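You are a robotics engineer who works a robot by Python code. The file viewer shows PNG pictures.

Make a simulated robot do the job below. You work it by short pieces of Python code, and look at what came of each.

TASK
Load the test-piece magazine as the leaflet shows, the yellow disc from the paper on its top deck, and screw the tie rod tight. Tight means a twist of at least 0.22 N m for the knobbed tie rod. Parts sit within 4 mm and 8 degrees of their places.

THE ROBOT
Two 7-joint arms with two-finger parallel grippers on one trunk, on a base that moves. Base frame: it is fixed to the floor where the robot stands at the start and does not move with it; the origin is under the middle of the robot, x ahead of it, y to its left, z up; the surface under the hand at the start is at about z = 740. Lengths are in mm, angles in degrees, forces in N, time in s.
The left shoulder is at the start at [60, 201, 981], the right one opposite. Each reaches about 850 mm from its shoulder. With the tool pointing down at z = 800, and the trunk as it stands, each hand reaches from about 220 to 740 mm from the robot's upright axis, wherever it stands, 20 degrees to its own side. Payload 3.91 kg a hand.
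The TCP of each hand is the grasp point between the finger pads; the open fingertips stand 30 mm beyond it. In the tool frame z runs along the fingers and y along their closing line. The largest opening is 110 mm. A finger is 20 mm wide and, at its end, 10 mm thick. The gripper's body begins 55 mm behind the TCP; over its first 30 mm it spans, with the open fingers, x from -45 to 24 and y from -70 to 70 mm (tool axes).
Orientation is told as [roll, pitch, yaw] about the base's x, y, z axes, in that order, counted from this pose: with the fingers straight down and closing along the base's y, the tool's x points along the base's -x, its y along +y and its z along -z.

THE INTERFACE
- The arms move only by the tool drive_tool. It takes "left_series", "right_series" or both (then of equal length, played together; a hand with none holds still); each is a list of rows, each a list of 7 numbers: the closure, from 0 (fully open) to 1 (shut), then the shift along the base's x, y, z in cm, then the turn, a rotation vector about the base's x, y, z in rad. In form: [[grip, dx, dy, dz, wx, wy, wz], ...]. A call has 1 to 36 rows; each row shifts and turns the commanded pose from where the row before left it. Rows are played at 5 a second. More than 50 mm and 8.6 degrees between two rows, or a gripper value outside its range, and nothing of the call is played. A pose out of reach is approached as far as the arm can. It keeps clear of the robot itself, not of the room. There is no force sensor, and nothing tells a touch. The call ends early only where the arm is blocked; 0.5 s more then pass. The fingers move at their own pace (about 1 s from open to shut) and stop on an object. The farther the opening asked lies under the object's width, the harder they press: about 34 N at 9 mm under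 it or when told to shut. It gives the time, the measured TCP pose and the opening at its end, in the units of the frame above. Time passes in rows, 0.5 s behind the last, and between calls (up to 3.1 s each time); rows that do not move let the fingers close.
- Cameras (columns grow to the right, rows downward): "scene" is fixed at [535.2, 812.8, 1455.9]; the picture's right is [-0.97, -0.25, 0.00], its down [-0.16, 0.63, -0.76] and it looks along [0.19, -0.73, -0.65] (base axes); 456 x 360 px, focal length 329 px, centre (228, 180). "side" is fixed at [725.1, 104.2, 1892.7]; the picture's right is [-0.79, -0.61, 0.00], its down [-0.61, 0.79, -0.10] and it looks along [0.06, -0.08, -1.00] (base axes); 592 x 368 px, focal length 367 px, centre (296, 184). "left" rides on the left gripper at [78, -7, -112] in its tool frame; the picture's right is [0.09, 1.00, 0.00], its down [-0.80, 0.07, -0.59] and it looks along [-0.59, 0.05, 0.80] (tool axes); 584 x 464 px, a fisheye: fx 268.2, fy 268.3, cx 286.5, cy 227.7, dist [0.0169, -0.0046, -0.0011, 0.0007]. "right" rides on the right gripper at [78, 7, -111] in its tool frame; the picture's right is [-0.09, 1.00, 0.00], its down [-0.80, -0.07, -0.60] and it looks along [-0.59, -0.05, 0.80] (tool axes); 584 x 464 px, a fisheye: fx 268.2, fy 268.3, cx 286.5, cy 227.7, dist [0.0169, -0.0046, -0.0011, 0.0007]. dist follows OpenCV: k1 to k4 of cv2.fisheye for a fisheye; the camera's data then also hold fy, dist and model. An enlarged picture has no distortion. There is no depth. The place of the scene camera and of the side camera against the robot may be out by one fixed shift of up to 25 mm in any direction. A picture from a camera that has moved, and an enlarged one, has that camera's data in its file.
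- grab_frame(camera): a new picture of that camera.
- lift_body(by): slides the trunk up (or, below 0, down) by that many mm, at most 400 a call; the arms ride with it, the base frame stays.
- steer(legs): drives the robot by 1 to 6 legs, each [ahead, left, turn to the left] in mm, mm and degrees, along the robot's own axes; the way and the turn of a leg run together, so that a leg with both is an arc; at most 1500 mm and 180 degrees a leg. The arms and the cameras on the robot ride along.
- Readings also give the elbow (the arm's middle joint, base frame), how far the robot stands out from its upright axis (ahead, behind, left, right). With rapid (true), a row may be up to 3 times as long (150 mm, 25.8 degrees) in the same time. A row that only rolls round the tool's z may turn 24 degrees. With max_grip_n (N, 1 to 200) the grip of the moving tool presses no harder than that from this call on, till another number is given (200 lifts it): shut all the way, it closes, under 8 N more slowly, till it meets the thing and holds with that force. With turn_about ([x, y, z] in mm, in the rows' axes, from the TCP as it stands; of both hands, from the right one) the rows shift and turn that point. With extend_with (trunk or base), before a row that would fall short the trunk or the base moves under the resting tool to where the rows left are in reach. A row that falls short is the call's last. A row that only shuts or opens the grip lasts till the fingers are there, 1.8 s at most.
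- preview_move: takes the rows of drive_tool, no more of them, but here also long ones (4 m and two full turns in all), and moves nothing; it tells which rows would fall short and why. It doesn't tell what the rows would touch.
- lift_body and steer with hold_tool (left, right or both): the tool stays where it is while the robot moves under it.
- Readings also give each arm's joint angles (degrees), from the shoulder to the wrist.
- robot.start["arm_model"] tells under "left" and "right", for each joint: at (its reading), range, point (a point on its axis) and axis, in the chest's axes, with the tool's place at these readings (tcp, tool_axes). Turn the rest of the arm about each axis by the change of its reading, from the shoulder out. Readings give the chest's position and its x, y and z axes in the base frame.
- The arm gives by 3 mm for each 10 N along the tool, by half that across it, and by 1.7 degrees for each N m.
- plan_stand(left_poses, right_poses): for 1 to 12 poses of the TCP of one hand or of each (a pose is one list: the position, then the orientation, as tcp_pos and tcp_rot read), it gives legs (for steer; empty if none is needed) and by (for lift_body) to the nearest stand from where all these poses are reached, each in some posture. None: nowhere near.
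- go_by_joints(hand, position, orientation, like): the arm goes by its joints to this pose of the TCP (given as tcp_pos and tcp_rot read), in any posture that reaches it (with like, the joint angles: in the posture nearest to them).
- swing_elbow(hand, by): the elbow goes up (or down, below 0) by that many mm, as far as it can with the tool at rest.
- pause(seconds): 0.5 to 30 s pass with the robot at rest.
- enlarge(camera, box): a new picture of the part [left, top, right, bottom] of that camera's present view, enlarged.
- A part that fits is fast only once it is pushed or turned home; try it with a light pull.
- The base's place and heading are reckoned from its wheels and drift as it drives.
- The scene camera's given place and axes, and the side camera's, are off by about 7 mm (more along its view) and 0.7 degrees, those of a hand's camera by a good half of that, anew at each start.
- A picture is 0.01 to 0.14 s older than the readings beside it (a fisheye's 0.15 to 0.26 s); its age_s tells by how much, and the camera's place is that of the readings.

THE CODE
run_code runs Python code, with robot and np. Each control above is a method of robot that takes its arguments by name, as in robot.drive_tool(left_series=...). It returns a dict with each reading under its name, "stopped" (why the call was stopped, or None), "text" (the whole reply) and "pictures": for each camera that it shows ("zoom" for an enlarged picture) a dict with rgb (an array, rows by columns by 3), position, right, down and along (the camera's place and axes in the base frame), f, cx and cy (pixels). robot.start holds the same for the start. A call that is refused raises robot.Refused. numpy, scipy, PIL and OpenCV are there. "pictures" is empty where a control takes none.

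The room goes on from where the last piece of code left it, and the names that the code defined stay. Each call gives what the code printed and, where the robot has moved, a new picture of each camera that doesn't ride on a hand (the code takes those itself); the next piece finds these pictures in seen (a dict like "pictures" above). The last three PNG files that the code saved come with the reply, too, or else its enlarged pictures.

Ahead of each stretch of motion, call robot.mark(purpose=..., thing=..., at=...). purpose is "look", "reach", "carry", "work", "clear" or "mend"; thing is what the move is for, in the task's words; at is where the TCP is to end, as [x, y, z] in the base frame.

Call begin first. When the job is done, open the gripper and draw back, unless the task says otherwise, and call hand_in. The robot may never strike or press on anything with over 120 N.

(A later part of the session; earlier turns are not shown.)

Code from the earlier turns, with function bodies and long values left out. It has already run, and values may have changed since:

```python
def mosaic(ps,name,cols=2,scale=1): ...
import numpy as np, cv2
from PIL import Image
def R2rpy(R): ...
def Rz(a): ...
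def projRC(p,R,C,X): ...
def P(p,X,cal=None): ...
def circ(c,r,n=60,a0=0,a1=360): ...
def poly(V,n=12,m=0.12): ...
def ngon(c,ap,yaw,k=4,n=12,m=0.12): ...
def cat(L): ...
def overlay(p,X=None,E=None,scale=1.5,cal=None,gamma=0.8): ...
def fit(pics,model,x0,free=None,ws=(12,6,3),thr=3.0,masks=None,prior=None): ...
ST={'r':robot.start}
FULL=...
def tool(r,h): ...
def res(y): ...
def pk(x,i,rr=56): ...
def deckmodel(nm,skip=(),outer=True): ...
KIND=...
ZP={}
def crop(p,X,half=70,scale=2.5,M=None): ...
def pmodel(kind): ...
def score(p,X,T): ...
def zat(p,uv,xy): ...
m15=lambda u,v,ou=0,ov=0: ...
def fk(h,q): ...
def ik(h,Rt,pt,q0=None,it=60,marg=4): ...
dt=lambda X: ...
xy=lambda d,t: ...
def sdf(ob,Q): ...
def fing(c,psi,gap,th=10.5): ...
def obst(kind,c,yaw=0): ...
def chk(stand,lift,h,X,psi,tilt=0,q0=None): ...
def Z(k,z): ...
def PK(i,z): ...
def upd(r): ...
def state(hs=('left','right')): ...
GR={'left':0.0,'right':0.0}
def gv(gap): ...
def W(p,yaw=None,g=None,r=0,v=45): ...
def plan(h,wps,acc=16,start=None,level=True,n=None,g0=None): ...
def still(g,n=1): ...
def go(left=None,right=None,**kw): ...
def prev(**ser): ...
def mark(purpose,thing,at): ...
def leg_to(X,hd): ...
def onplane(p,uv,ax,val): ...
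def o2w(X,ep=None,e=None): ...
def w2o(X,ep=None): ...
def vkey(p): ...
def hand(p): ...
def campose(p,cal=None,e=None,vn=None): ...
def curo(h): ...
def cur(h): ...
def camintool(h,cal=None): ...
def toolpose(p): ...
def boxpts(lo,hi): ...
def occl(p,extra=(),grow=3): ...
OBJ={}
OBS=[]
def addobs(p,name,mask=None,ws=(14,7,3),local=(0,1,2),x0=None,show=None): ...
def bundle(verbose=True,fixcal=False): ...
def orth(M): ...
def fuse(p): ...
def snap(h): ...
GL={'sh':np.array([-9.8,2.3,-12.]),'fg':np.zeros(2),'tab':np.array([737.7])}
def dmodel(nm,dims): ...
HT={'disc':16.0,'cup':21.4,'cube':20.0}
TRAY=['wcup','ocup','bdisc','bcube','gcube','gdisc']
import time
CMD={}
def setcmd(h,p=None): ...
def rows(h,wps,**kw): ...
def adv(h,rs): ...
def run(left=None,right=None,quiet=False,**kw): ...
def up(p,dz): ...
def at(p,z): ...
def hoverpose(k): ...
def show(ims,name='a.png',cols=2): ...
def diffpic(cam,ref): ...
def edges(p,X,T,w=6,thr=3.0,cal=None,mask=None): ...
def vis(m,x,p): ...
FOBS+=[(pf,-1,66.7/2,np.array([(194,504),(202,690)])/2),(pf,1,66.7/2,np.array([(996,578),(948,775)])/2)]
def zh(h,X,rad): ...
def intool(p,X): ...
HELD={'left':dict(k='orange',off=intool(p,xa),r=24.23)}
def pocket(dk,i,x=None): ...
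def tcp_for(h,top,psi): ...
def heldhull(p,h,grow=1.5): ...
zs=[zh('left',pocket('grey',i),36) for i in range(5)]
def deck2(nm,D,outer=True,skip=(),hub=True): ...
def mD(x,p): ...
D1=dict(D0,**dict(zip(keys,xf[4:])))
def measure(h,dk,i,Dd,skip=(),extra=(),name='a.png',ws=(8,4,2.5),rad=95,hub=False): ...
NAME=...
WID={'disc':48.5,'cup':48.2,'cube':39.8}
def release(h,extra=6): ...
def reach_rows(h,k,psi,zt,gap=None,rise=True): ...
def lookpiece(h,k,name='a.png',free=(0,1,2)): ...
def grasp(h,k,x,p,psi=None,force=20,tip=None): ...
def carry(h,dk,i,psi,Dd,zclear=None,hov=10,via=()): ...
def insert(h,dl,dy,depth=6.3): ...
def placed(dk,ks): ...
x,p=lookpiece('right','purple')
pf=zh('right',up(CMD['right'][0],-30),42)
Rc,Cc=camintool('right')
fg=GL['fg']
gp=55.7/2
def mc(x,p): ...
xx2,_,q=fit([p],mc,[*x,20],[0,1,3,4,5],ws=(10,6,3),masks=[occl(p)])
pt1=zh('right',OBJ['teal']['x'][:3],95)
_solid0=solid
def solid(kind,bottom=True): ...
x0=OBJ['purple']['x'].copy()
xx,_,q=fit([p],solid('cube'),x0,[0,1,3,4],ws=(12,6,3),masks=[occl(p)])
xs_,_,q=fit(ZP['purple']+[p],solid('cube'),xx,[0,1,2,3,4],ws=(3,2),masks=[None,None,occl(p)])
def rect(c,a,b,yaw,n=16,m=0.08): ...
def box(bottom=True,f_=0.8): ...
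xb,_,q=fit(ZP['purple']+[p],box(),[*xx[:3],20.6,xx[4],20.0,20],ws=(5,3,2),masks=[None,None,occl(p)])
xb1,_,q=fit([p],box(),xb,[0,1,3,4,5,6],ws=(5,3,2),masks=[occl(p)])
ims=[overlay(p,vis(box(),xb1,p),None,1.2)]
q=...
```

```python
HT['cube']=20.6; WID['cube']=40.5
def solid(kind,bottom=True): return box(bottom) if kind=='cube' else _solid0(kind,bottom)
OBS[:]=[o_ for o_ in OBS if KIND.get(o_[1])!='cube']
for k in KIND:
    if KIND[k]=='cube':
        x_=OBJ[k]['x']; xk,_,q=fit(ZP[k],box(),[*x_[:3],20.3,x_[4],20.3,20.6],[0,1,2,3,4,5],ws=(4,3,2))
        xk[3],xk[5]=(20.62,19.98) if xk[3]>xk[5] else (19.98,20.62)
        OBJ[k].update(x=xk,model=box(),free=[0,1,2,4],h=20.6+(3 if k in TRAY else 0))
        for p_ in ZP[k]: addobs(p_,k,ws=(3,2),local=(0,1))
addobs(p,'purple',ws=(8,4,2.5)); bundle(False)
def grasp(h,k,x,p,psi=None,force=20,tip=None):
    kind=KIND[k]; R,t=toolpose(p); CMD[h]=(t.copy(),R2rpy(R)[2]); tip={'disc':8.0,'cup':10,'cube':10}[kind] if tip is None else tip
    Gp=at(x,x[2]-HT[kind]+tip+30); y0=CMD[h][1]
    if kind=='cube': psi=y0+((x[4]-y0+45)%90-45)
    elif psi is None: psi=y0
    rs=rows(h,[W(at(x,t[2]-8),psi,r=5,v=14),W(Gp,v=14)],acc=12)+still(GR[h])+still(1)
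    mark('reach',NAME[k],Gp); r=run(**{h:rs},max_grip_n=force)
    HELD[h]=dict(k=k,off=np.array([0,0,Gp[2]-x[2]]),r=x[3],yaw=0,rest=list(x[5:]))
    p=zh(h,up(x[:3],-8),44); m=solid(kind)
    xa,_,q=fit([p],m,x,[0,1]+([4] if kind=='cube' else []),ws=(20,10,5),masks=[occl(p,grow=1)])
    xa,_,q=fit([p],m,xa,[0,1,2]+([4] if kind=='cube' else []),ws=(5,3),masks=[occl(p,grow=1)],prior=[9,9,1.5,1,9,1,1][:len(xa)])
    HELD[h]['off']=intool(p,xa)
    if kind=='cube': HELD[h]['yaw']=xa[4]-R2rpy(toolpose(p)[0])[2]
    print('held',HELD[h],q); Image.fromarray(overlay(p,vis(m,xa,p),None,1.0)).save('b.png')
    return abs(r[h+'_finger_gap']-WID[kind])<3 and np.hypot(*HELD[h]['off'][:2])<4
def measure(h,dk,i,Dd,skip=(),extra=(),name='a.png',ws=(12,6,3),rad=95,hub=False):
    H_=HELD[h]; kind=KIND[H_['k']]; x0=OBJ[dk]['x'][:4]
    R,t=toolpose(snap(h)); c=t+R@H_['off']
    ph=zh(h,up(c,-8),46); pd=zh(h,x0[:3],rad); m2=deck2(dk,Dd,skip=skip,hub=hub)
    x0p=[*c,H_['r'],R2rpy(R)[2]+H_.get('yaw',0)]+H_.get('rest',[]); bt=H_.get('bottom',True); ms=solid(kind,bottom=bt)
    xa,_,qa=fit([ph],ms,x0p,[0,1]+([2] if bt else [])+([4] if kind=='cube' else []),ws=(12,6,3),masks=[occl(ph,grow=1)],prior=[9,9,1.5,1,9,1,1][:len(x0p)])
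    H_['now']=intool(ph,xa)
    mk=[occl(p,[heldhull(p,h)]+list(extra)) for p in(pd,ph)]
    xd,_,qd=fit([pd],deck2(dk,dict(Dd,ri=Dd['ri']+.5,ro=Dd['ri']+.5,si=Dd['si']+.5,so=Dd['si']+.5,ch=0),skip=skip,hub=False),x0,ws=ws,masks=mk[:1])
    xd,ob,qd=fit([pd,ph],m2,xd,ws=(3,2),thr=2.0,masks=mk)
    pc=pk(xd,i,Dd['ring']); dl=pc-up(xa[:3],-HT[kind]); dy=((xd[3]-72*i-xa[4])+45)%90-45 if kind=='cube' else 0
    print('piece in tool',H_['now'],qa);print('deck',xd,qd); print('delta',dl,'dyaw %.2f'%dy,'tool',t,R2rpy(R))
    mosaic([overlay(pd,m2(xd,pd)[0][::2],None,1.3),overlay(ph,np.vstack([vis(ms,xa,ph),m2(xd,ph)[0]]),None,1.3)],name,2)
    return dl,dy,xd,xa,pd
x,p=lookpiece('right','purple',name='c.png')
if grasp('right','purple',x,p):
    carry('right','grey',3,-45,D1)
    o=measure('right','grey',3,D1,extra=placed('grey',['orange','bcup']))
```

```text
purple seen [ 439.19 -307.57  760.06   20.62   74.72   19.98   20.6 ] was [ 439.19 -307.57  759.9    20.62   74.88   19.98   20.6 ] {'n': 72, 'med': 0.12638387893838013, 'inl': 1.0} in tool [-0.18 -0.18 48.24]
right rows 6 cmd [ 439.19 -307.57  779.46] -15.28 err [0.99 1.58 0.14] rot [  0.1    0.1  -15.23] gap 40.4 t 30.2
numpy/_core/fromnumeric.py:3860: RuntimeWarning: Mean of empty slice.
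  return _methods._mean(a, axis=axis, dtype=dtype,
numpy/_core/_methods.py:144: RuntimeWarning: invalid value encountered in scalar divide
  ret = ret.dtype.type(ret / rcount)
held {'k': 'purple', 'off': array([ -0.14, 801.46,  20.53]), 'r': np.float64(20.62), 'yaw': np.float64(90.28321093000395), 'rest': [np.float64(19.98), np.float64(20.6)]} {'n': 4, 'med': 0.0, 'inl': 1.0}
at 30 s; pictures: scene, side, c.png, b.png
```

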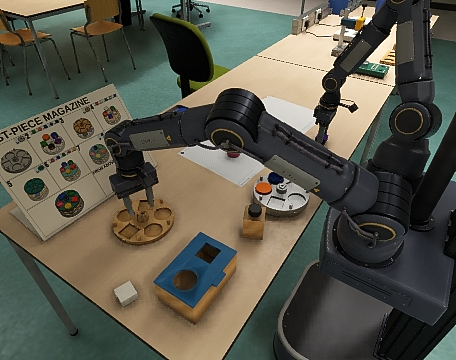

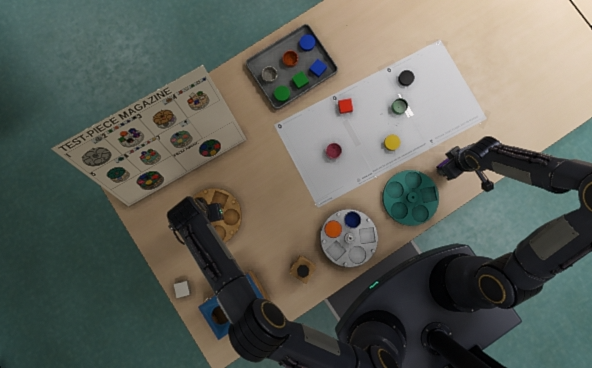

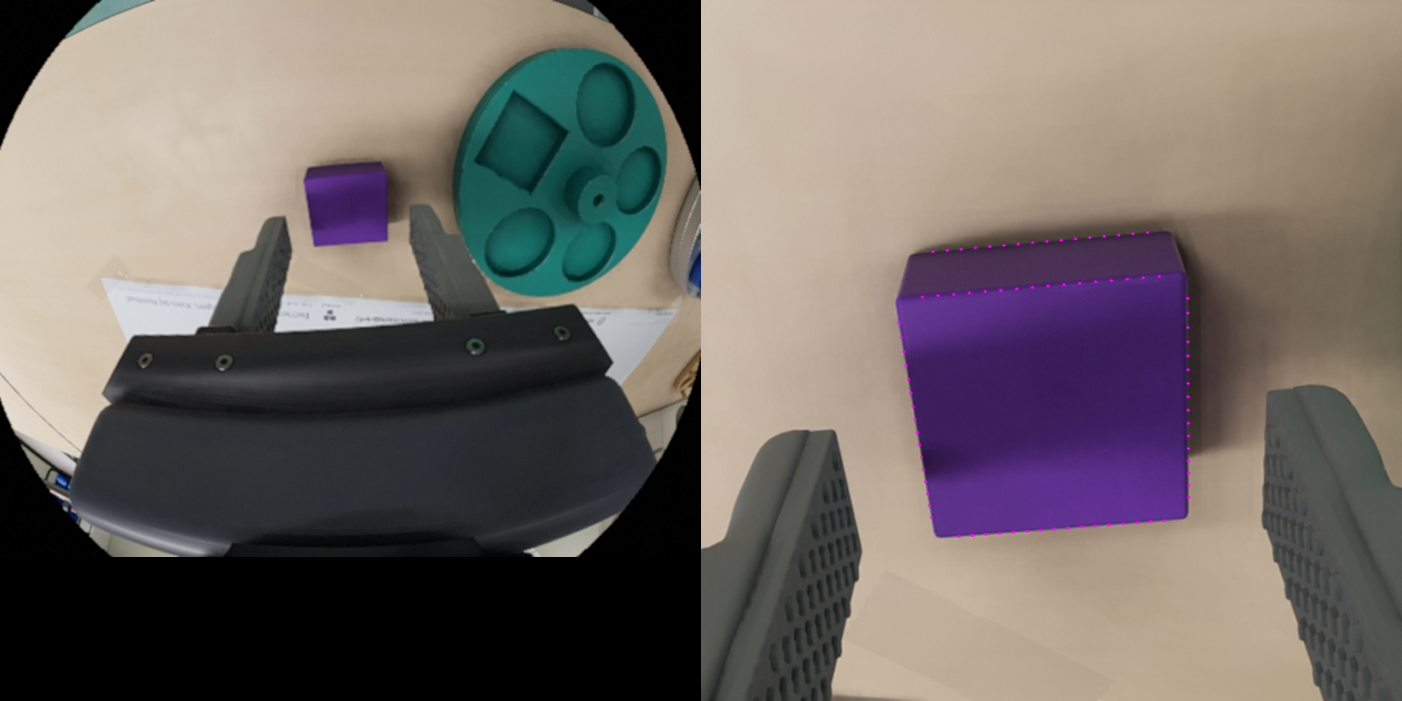

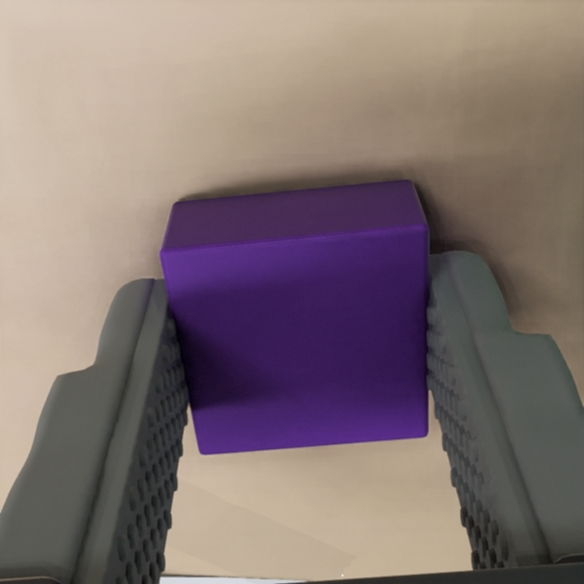

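```python
def fitheld(p,x,kind,bottom=True,zfree=True):
    m=solid(kind,bottom); yw=[4] if kind=='cube' else []; pr=[5,5,1.5,1,5,1,1][:len(x)]
    xa,_,q=fit([p],m,x,[0,1]+yw,ws=(18,9,5),prior=pr)
    xa,_,q=fit([p],m,xa,[0,1]+([2] if zfree else [])+yw,ws=(5,3),prior=pr)
    return xa,q,m
def inhand(h,x):
    k=HELD[h]['k'];kind=KIND[k]; R,t=toolpose(snap(h)); x=np.array(x); x[:3]=t+R@HELD[h]['off']
    p=zh(h,up(x[:3],-8),44); xa,q,m=fitheld(p,x,kind)
    HELD[h]['off']=intool(p,xa)
    if kind=='cube': HELD[h]['yaw']=xa[4]-R2rpy(R)[2]
    print('held',HELD[h],q); Image.fromarray(overlay(p,vis(m,xa,p),None,1.0)).save('b.png')
    return abs(ST['r'][h+'_finger_gap']-WID[kind])<3 and np.hypot(*HELD[h]['off'][:2])<4 and q['inl']>0.7
def grasp(h,k,x,p,psi=None,force=20,tip=None):
    kind=KIND[k]; R,t=toolpose(p); CMD[h]=(t.copy(),R2rpy(R)[2]); tip={'disc':8.0,'cup':10,'cube':10}[kind] if tip is None else tip
    Gp=at(x,x[2]-HT[kind]+tip+30); y0=CMD[h][1]
    if kind=='cube': psi=y0+((x[4]-y0+45)%90-45)
    elif psi is None: psi=y0
    rs=rows(h,[W(at(x,t[2]-8),psi,r=5,v=14),W(Gp,v=14)],acc=12)+still(GR[h])+still(1)
    mark('reach',NAME[k],Gp); r=run(**{h:rs},max_grip_n=force)
    HELD[h]=dict(k=k,off=np.array([0,0,Gp[2]-x[2]]),r=x[3],yaw=0,rest=list(x[5:]))
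    return inhand(h,x)
def measure(h,dk,i,Dd,skip=(),extra=(),name='a.png',ws=(12,6,3),rad=95,hub=False):
    H_=HELD[h]; kind=KIND[H_['k']]; x0=OBJ[dk]['x'][:4]
    R,t=toolpose(snap(h)); c=t+R@H_['off']
    ph=zh(h,up(c,-8),46); pd=zh(h,x0[:3],rad); m2=deck2(dk,Dd,skip=skip,hub=hub)
    x0p=np.array([*c,H_['r'],R2rpy(R)[2]+H_.get('yaw',0)]+H_.get('rest',[])); bt=H_.get('bottom',True)
    xa,qa,ms=fitheld(ph,x0p,kind,bt,bt)
    H_['now']=intool(ph,xa)
    mk=[occl(p,[heldhull(p,h)]+list(extra)) for p in(pd,ph)]
    xd,_,qd=fit([pd],deck2(dk,dict(Dd,ri=Dd['ri']+.5,ro=Dd['ri']+.5,si=Dd['si']+.5,so=Dd['si']+.5,ch=0),skip=skip,hub=False),x0,ws=ws,masks=mk[:1])
    xd,ob,qd=fit([pd,ph],m2,xd,ws=(3,2),thr=2.0,masks=mk)
    pc=pk(xd,i,Dd['ring']); dl=pc-up(xa[:3],-HT[kind]); dy=((xd[3]-72*i-xa[4])+45)%90-45 if kind=='cube' else 0
    print('piece in tool',H_['now'],qa);print('deck',xd,qd); print('delta',dl,'dyaw %.2f'%dy,'tool',t,R2rpy(R))
    mosaic([overlay(pd,m2(xd,pd)[0][::2],None,1.3),overlay(ph,np.vstack([vis(ms,xa,ph),m2(xd,ph)[0]]),None,1.3)],name,2)
    return dl,dy,xd,xa,pd
HELD['right']['off']=np.array([0,0,19.4])
if inhand('right',x):
    carry('right','grey',3,-45,D1)
    o=measure('right','grey',3,D1,extra=placed('grey',['orange','bcup']))
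```

```text
held {'k': 'purple', 'off': array([-0.65, -0.01, 19.22]), 'r': np.float64(20.62), 'yaw': np.float64(90.16025646726033), 'rest': [np.float64(19.98), np.float64(20.6)]} {'n': 71, 'med': 0.32633269870075227, 'inl': 0.9295774647887324}
right rows 14 cmd [512.81  14.13 816.92] -45.32 err [-1.26  1.34 -0.62] rot [ -0.2    0.   -45.53] gap 40.4 t 33.6
piece in tool [-0.65  0.05 19.02] {'n': 66, 'med': 0.23326247636255149, 'inl': 0.9848484848484849}
deck [551.76  51.06 766.54  80.24] {'n': 234, 'med': 0.3807450546691893, 'inl': 0.9914529914529915}
delta [ 0.1  -1.93 -9.67] dyaw -0.51 tool [511.95  15.21 815.84] [ -0.16   0.03 -45.57]
at 34 s; pictures: scene, side, b.png, a.png
```

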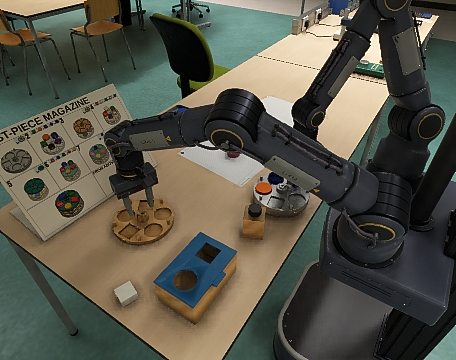

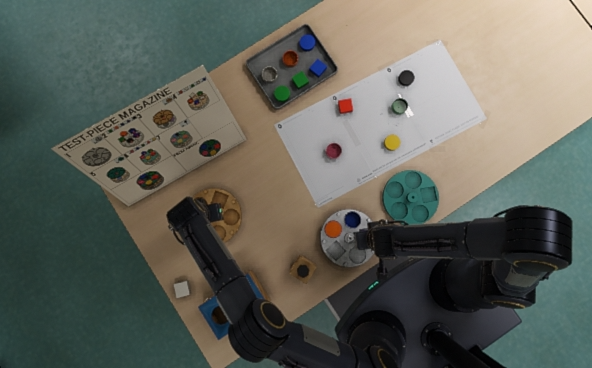

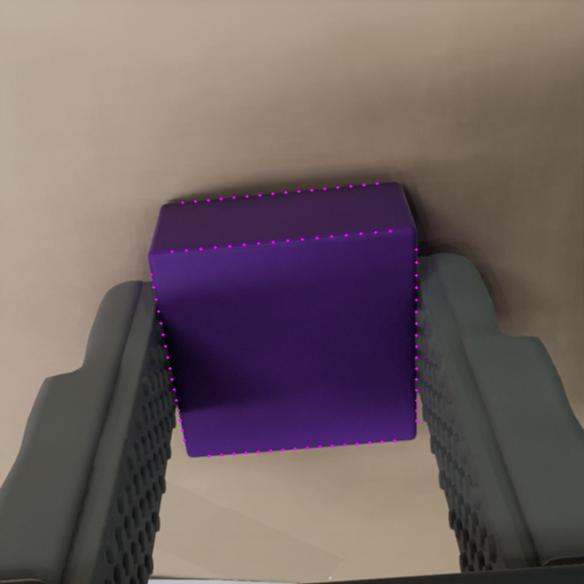

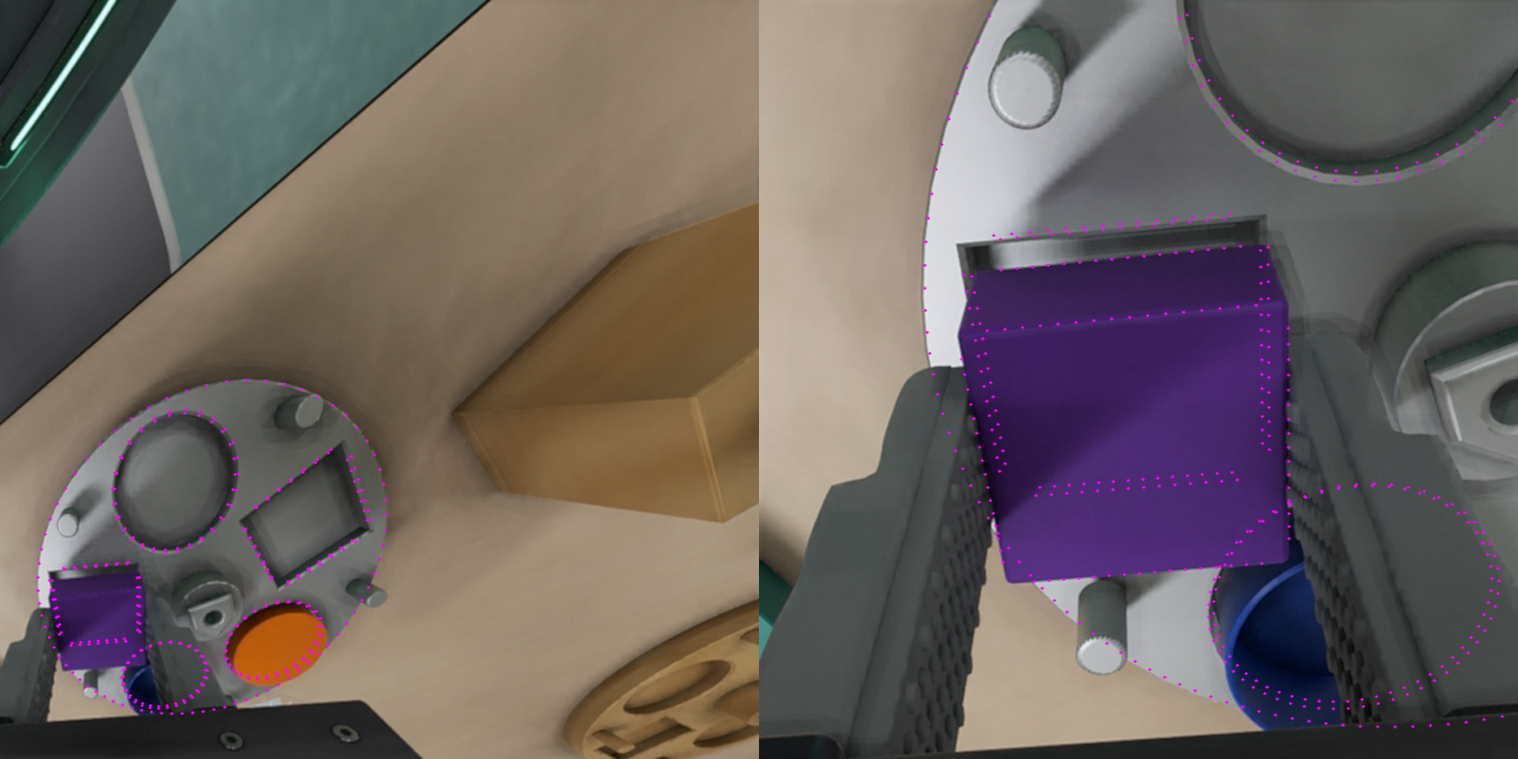

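```python
def tiles(h,x0,idx=range(5),rad=38):
    f=FULL[h]; out=[]; mk=occl(f)
    for i in idx:
        c=pk(x0,i,56); q=P(f,c)[0]
        if not(25<q[0]<560 and 12<q[1]<440): continue
        if mk(P(f,circ(c,30,24)[0])).mean()<0.25: continue
        out.append(zh(h,c,rad))
    return out
def gscore(pics,mks,m,x,sig=1.0):
    s=0;n=0
    for p,mk in zip(pics,mks):
        X,T=m(x,p); i,e,nn,b=edges(p,X,T,2.5,2.0,mask=mk); r=((P(p,X[i])-e)*nn).sum(1)
        s+=(np.exp(-0.5*(r/sig)**2)*np.minimum(b,8)/8).sum()
    return s
def fitdeck(pics,mks,dk,Dd,x0,skip=(),hub=False):
    m2=deck2(dk,Dd,skip=skip,hub=hub)
    m1=deck2(dk,dict(Dd,ri=Dd['ri']+.5,ro=Dd['ri']+.5,si=Dd['si']+.5,so=Dd['si']+.5,ch=0),skip=skip,hub=False)
    x1,_,_=fit(pics,m1,x0,ws=(24,12,6),masks=mks,prior=[1,1,.5,.1]); best=None
    for d in [(0,0,0),(.8,0,0),(-.8,0,0),(0,.8,0),(0,-.8,0),(0,0,1),(0,0,-1)]:
        x,_,q=fit(pics,m2,x1+[*d,0],ws=(3,2.5,2),thr=2.0,masks=mks,prior=[1,1,1,.2]); s=gscore(pics,mks,m2,x)
        if best is None or s>best[0]: best=(s,x,q)
    return best[1],dict(best[2],s=round(best[0])),m2
def measure(h,dk,i,Dd,skip=(),extra=(),name='a.png',hub=False):
    H_=HELD[h]; kind=KIND[H_['k']]; x0=OBJ[dk]['x'][:4]
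    f=snap(h); f['tm']=ST['r']['time']; R,t=toolpose(f); c=t+R@H_['off']
    ph=zh(h,up(c,-8),46)
    x0p=np.array([*c,H_['r'],R2rpy(R)[2]+H_.get('yaw',0)]+H_.get('rest',[])); bt=H_.get('bottom',True)
    xa,qa,ms=fitheld(ph,x0p,kind,bt,bt); H_['now']=intool(ph,xa)
    pics=[ph]+tiles(h,x0,[j for j in range(5) if j!=i])
    mk=[occl(p,[heldhull(p,h)]+list(extra)) for p in pics]
    xd,qd,m2=fitdeck(pics,mk,dk,Dd,x0,skip,hub)
    pc=pk(xd,i,Dd['ring']); dl=pc-up(xa[:3],-HT[kind]); dy=((xd[3]-72*i-xa[4])+45)%90-45 if kind=='cube' else 0
    print('piece in tool',H_['now'],qa);print('deck',xd,qd); print('delta',dl,'dyaw %.2f'%dy,'tool',t,R2rpy(R))
    big=overlay(ph,np.vstack([vis(ms,xa,ph),m2(xd,ph)[0]]),None,1.4); sm=[cv2.resize(overlay(p,m2(xd,p)[0],None,1.0),(409,409),interpolation=cv2.INTER_AREA) for p in pics[1:]]
    sm+=[np.zeros((409,409,3),np.uint8)]*(4-len(sm))
    Image.fromarray(np.hstack([cv2.resize(big,(818,818)),np.vstack([np.hstack(sm[:2]),np.hstack(sm[2:4])])])).save(name)
    return dl,dy,xd,xa,pics
t0=time.time(); o=measure('right','grey',3,D1,extra=placed('grey',['orange','bcup'])); print(time.time()-t0)
```

```text
piece in tool [-0.62  0.06 18.99] {'n': 69, 'med': 0.19172637814019278, 'inl': 0.9565217391304348}
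deck [551.91  50.72 766.83  80.39] {'n': 478, 'med': 0.1589989317704483, 'inl': 0.9916317991631799, 's': 439}
delta [ 0.35 -2.39 -9.42] dyaw -0.37 tool [511.95  15.21 815.84] [ -0.16   0.03 -45.57]
9.890420913696289
at 34 s; pictures: a.png
```

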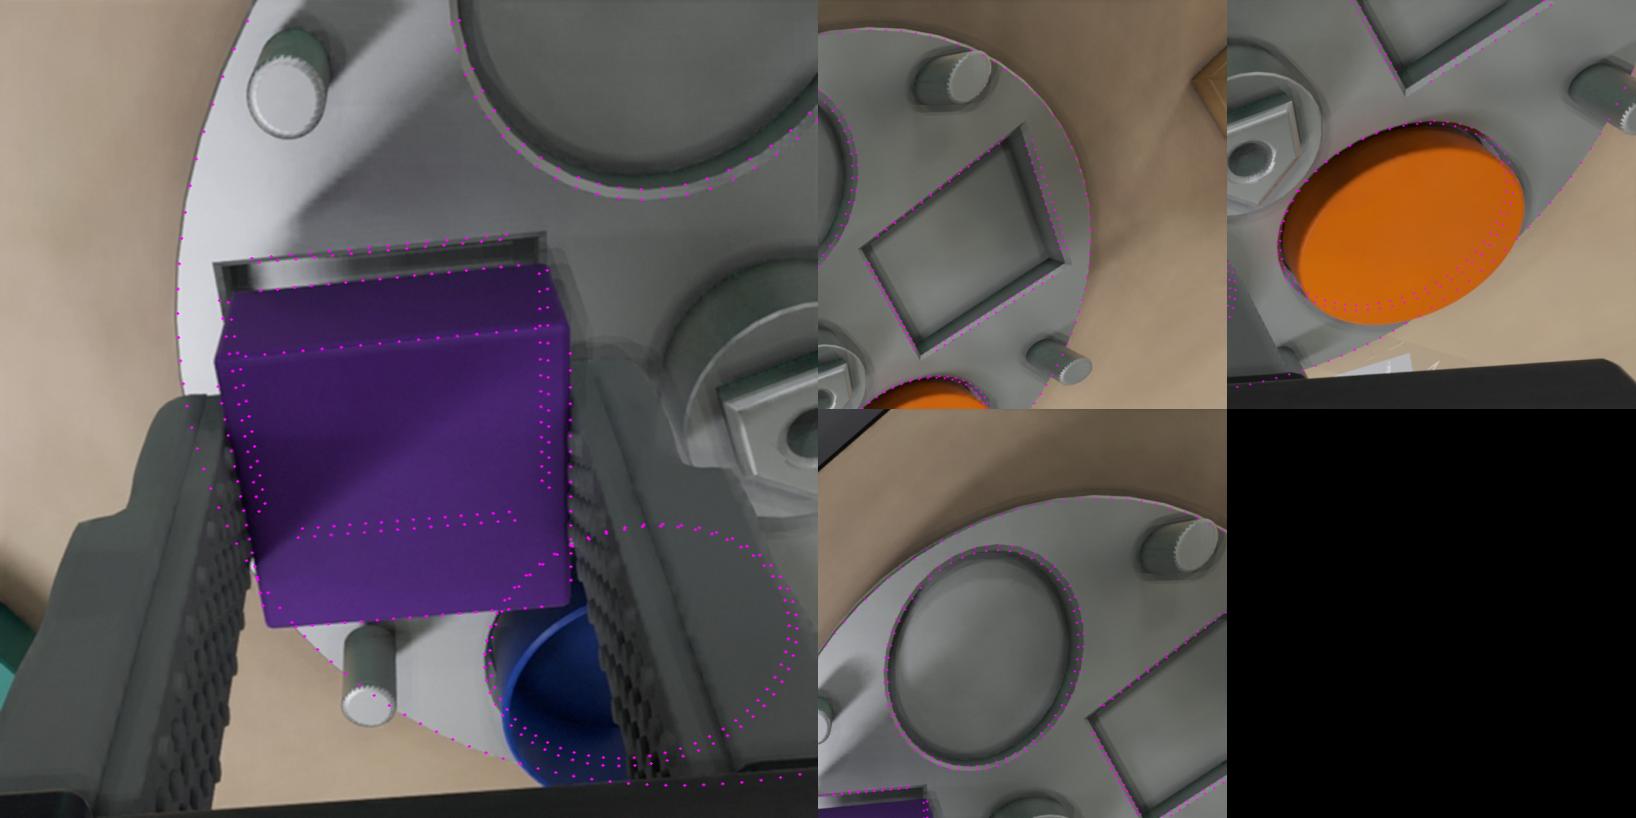

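```python
def obsdeck(o,dk,Dd,h,extra=(),skip=()):
    # keep the tiles for the joint fit
    nm=dk+'_f'
    for p_ in o[4][1:]:
        mk=occl(p_,[heldhull(p_,h)]+list(extra)); X,T=OBJ[dk]['model'](OBJ[dk]['x'],p_)
def seat(h,dk,i,o,Dd,done,name='b.png',**kw):
    insert(h,o[0],o[1]); o2=measure(h,dk,i,Dd,extra=placed(dk,done),name=name,**kw)
    ok=np.hypot(*o2[0][:2])<1.8 and o2[0][2]>4.5 and abs(o2[1])<2.5
    print('SEATED' if ok else 'NOT SEATED'); return ok,o2
def nextpiece(h,k,psi,zt,gap=None,name='c.png'):
    setcmd(h); rs,H=reach_rows(h,k,psi,zt,gap); pv=prev(**{h:rs})
    if 'every row' not in pv: print(pv); return None,None
    mark('reach',NAME[k],H); run(**{h:rs}); return lookpiece(h,k,name)
ok,o2=seat('right','grey',3,o,D1,['orange','bcup'])
if ok:
    release('right'); x,p=nextpiece('right','black',-30,850)
```

```text
right rows 6 cmd [513.16  11.74 801.2 ] -45.7 err [-0.31  1.63  1.2 ] rot [ -0.2    0.   -45.53] gap 40.4 t 34.9
piece in tool [-0.79  0.03 19.22] {'n': 56, 'med': 0.19176390964504586, 'inl': 0.9642857142857143}
deck [551.59  52.23 768.41  80.8 ] {'n': 380, 'med': 0.15831866690645988, 'inl': 0.9921052631578947, 's': 370}
delta [-0.46  0.95  5.85] dyaw 0.15 tool [512.64  13.23 802.38] [ -0.17   0.04 -45.64]
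SEATED
right rows 1 cmd [513.16  11.74 801.2 ] -45.7 err [-0.21  2.13  0.7 ] rot [  0.2   -0.2  -45.73] gap 49.2 t 36.2
right rows 18 cmd [ 706.14 -466.12  803.19] -30.0 err [ 0.45  0.78 -3.59] rot [ -0.1    0.2  -30.33] gap 64.6 t 40.4
black seen [ 705.76 -464.11  756.77   24.34    0.  ] was [ 706.14 -466.12  755.19   24.34    0.  ] {'n': 98, 'med': 0.34476566543905895, 'inl': 0.9897959183673469} in tool [ 1.73  0.94 43.44]
at 40 s; pictures: scene, side, b.png, c.png
```

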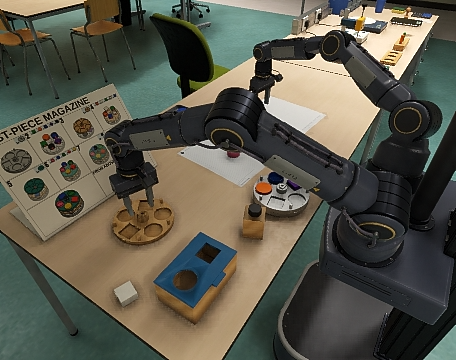

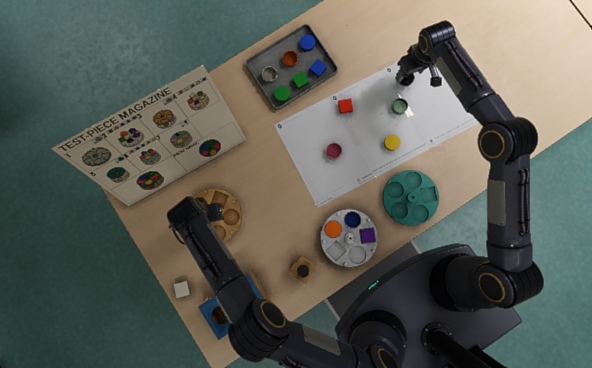

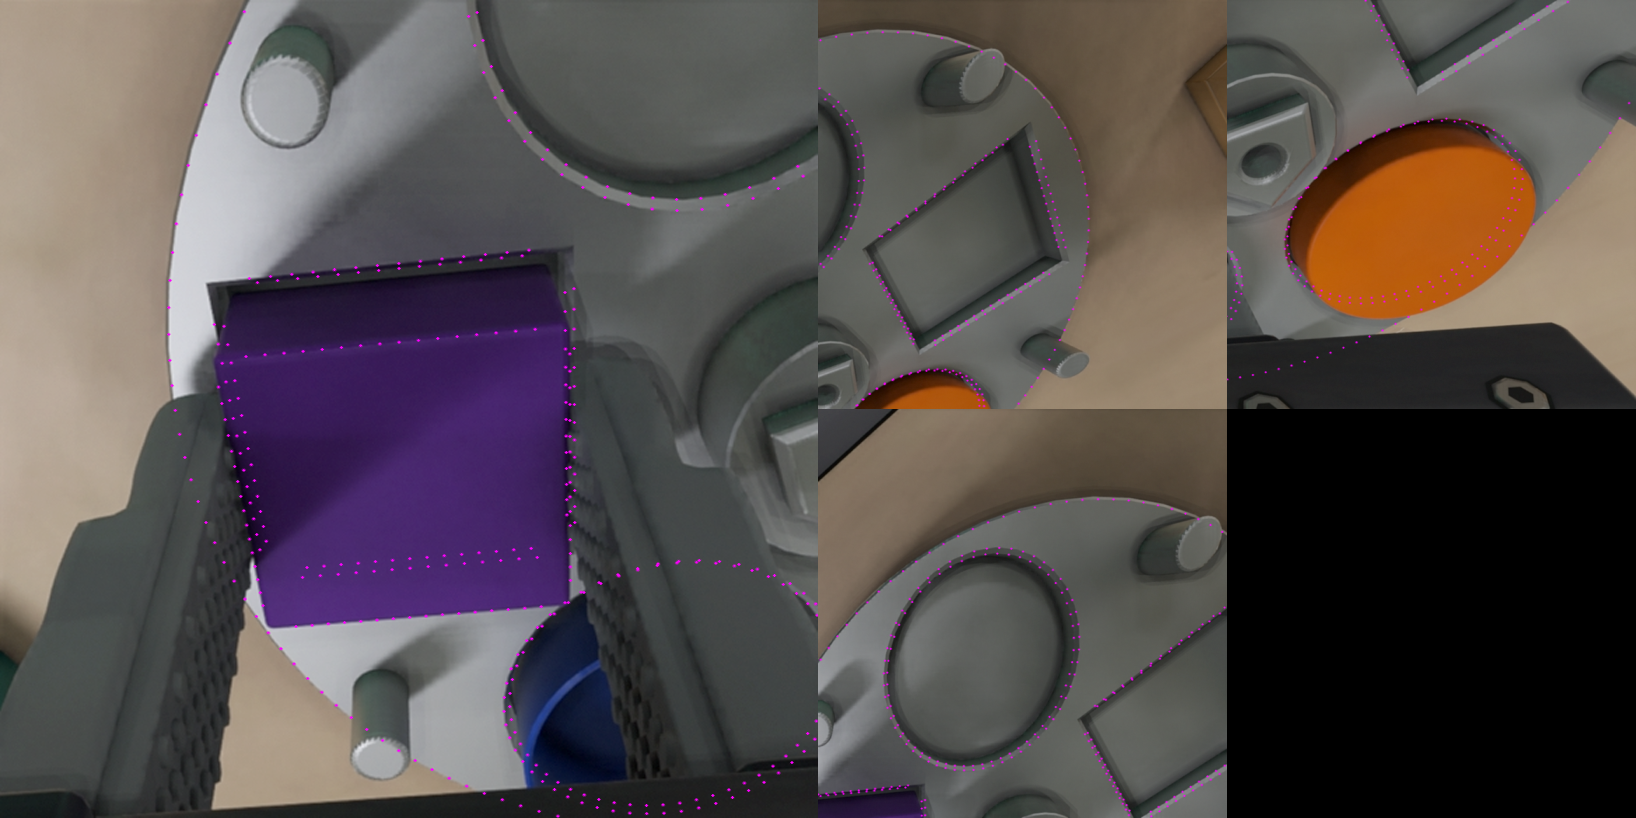

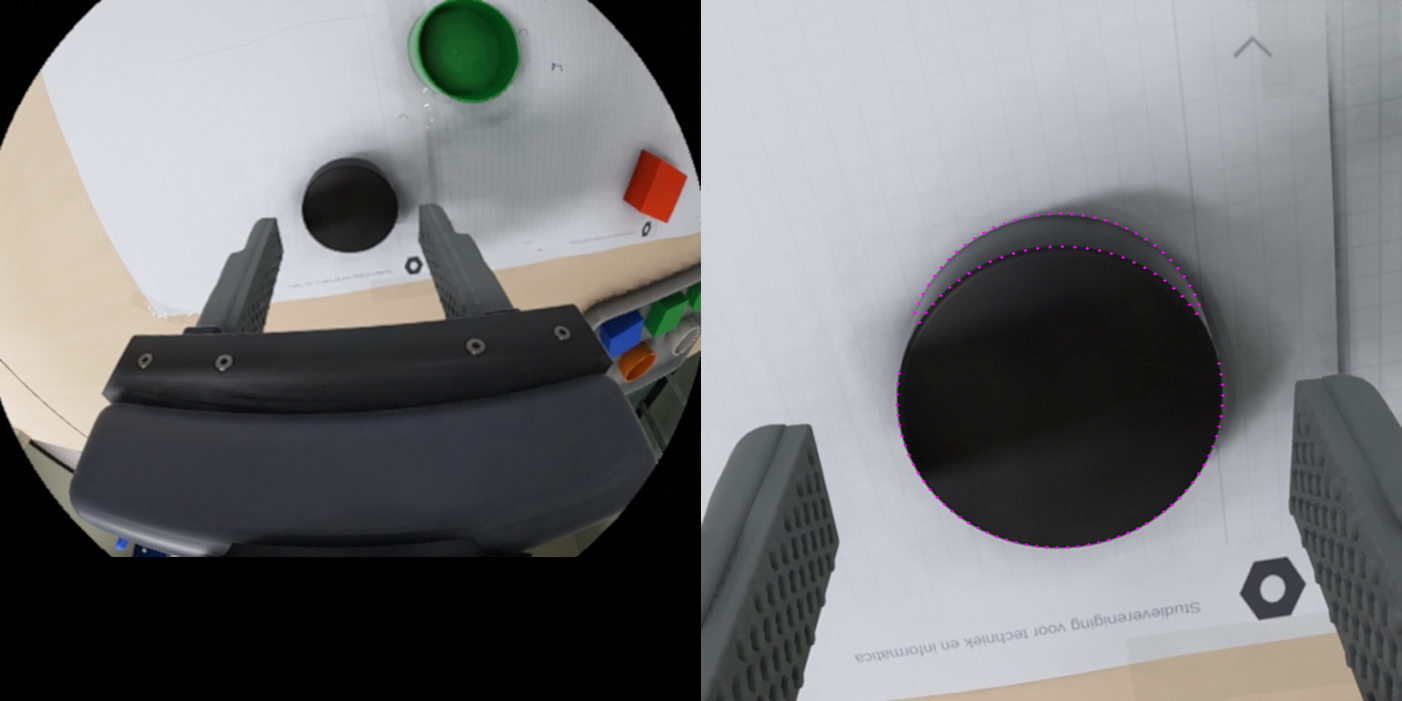

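```python
addobs(p,'black',ws=(6,3))
if grasp('right','black',x,p):
    carry('right','grey',4,-30,D1)
    o=measure('right','grey',4,D1,extra=placed('grey',['orange','bcup','purple']))
```

```text
right rows 5 cmd [ 705.76 -464.11  778.77] -30.35 err [-1.57 -0.13  1.13] rot [  0.1    0.3  -30.33] gap 48.3 t 42.4
held {'k': 'black', 'off': array([-1.27,  0.07, 23.6 ]), 'r': np.float64(24.3403614215637), 'yaw': 0, 'rest': []} {'n': 97, 'med': 0.3881077754346641, 'inl': 1.0}
right rows 20 cmd [502.22  77.9  816.7 ] -30.0 err [ 0.46 -0.13  1.2 ] rot [  0.     0.2  -29.83] gap 48.2 t 47.1
piece in tool [-1.15  0.01 23.5 ] {'n': 97, 'med': 0.2925795221388809, 'inl': 0.9278350515463918}
deck [552.24  50.41 767.07  80.78] {'n': 135, 'med': 0.12911209274666102, 'inl': 0.9629629629629629, 's': 127}
delta [  0.57  -1.06 -11.17] dyaw 0.00 tool [501.99  77.1  817.75] [ -0.08   0.15 -29.85]
at 47 s; pictures: scene, side, b.png, a.png
```

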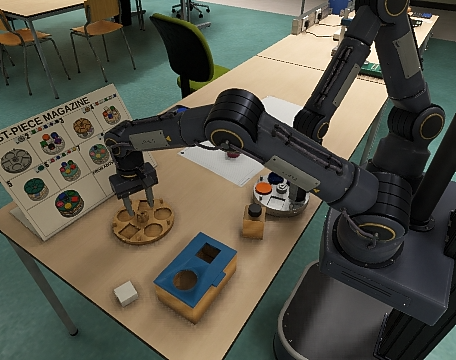

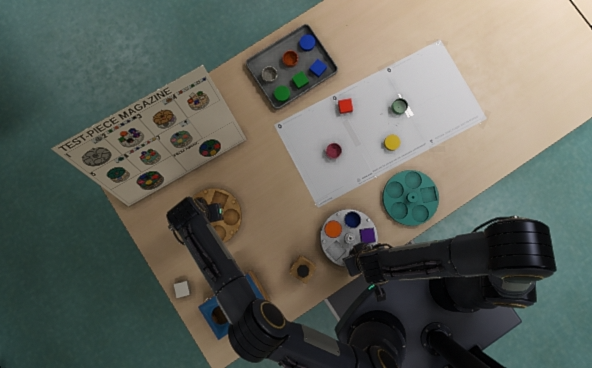

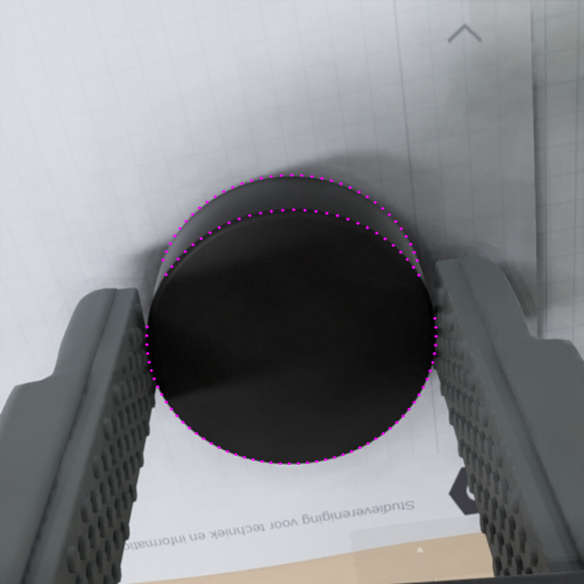

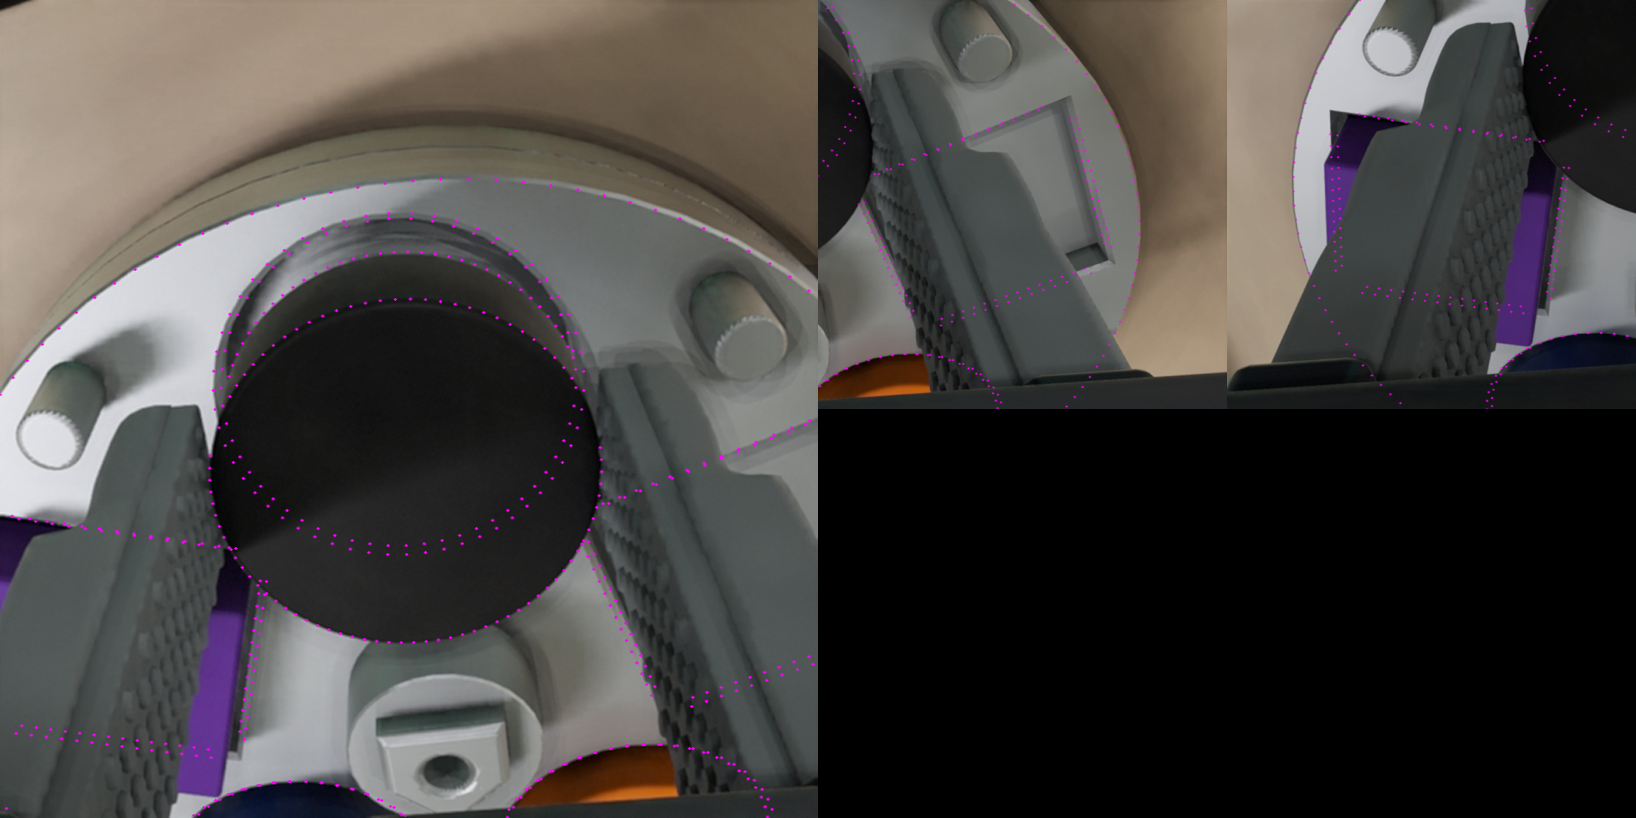

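```python
ok,o2=seat('right','grey',4,o,D1,['orange','bcup','purple'])
if ok: release('right',5)
f=snap('left'); f['tm']=ST['r']['time']; x0=OBJ['wood']['x'][:4]
pics=tiles('left',x0)+[zh('left',up(x0[:3],10),40)]; mk=[occl(p_) for p_ in pics]
xw,q,m2=fitdeck(pics,mk,'wood',D1,x0); print(xw,q,intool(f,xw),R2rpy(toolpose(f)[0]))
xh,_,q=fit(pics[-1:],lambda x,p:circ(x[:3],x[3],80),[xw[0],xw[1],xw[2]+16,15.6],[2,3],ws=(6,3),thr=1.5); print(xh-[0,0,xw[2],0],q)
mosaic([overlay(p_,np.vstack([m2(xw,p_)[0],circ(xh[:3],xh[3])[0]]),None,0.9) for p_ in pics],'a.png',3)
```

```text
right rows 6 cmd [502.79  76.84 799.23] -30.0 err [-1.61  2.63  4.67] rot [ -0.1    0.3  -29.83] gap 48.2 t 48.4
piece in tool [ 0.14 -0.   23.61] {'n': 37, 'med': 0.9533986222956812, 'inl': 0.7837837837837838}
deck [551.51  53.19 767.88  80.81] {'n': 82, 'med': 0.17440514456932563, 'inl': 0.975609756097561, 's': 71}
delta [ 1.82 -1.02  3.96] dyaw 0.00 tool [501.2   79.15 803.53] [ -0.08   0.33 -29.83]
NOT SEATED
[921.85 252.44 753.31  -0.59] {'n': 665, 'med': 0.21742291903718547, 'inl': 0.9849624060150376, 's': 650} [ 0.01 -0.47 66.46] [ -0.01  -0.04 -40.42]
[921.85 252.44  15.59  15.89] {'n': 76, 'med': 0.15082843353977785, 'inl': 0.9078947368421053}
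at 48 s; pictures: scene, side, b.png, a.png
```

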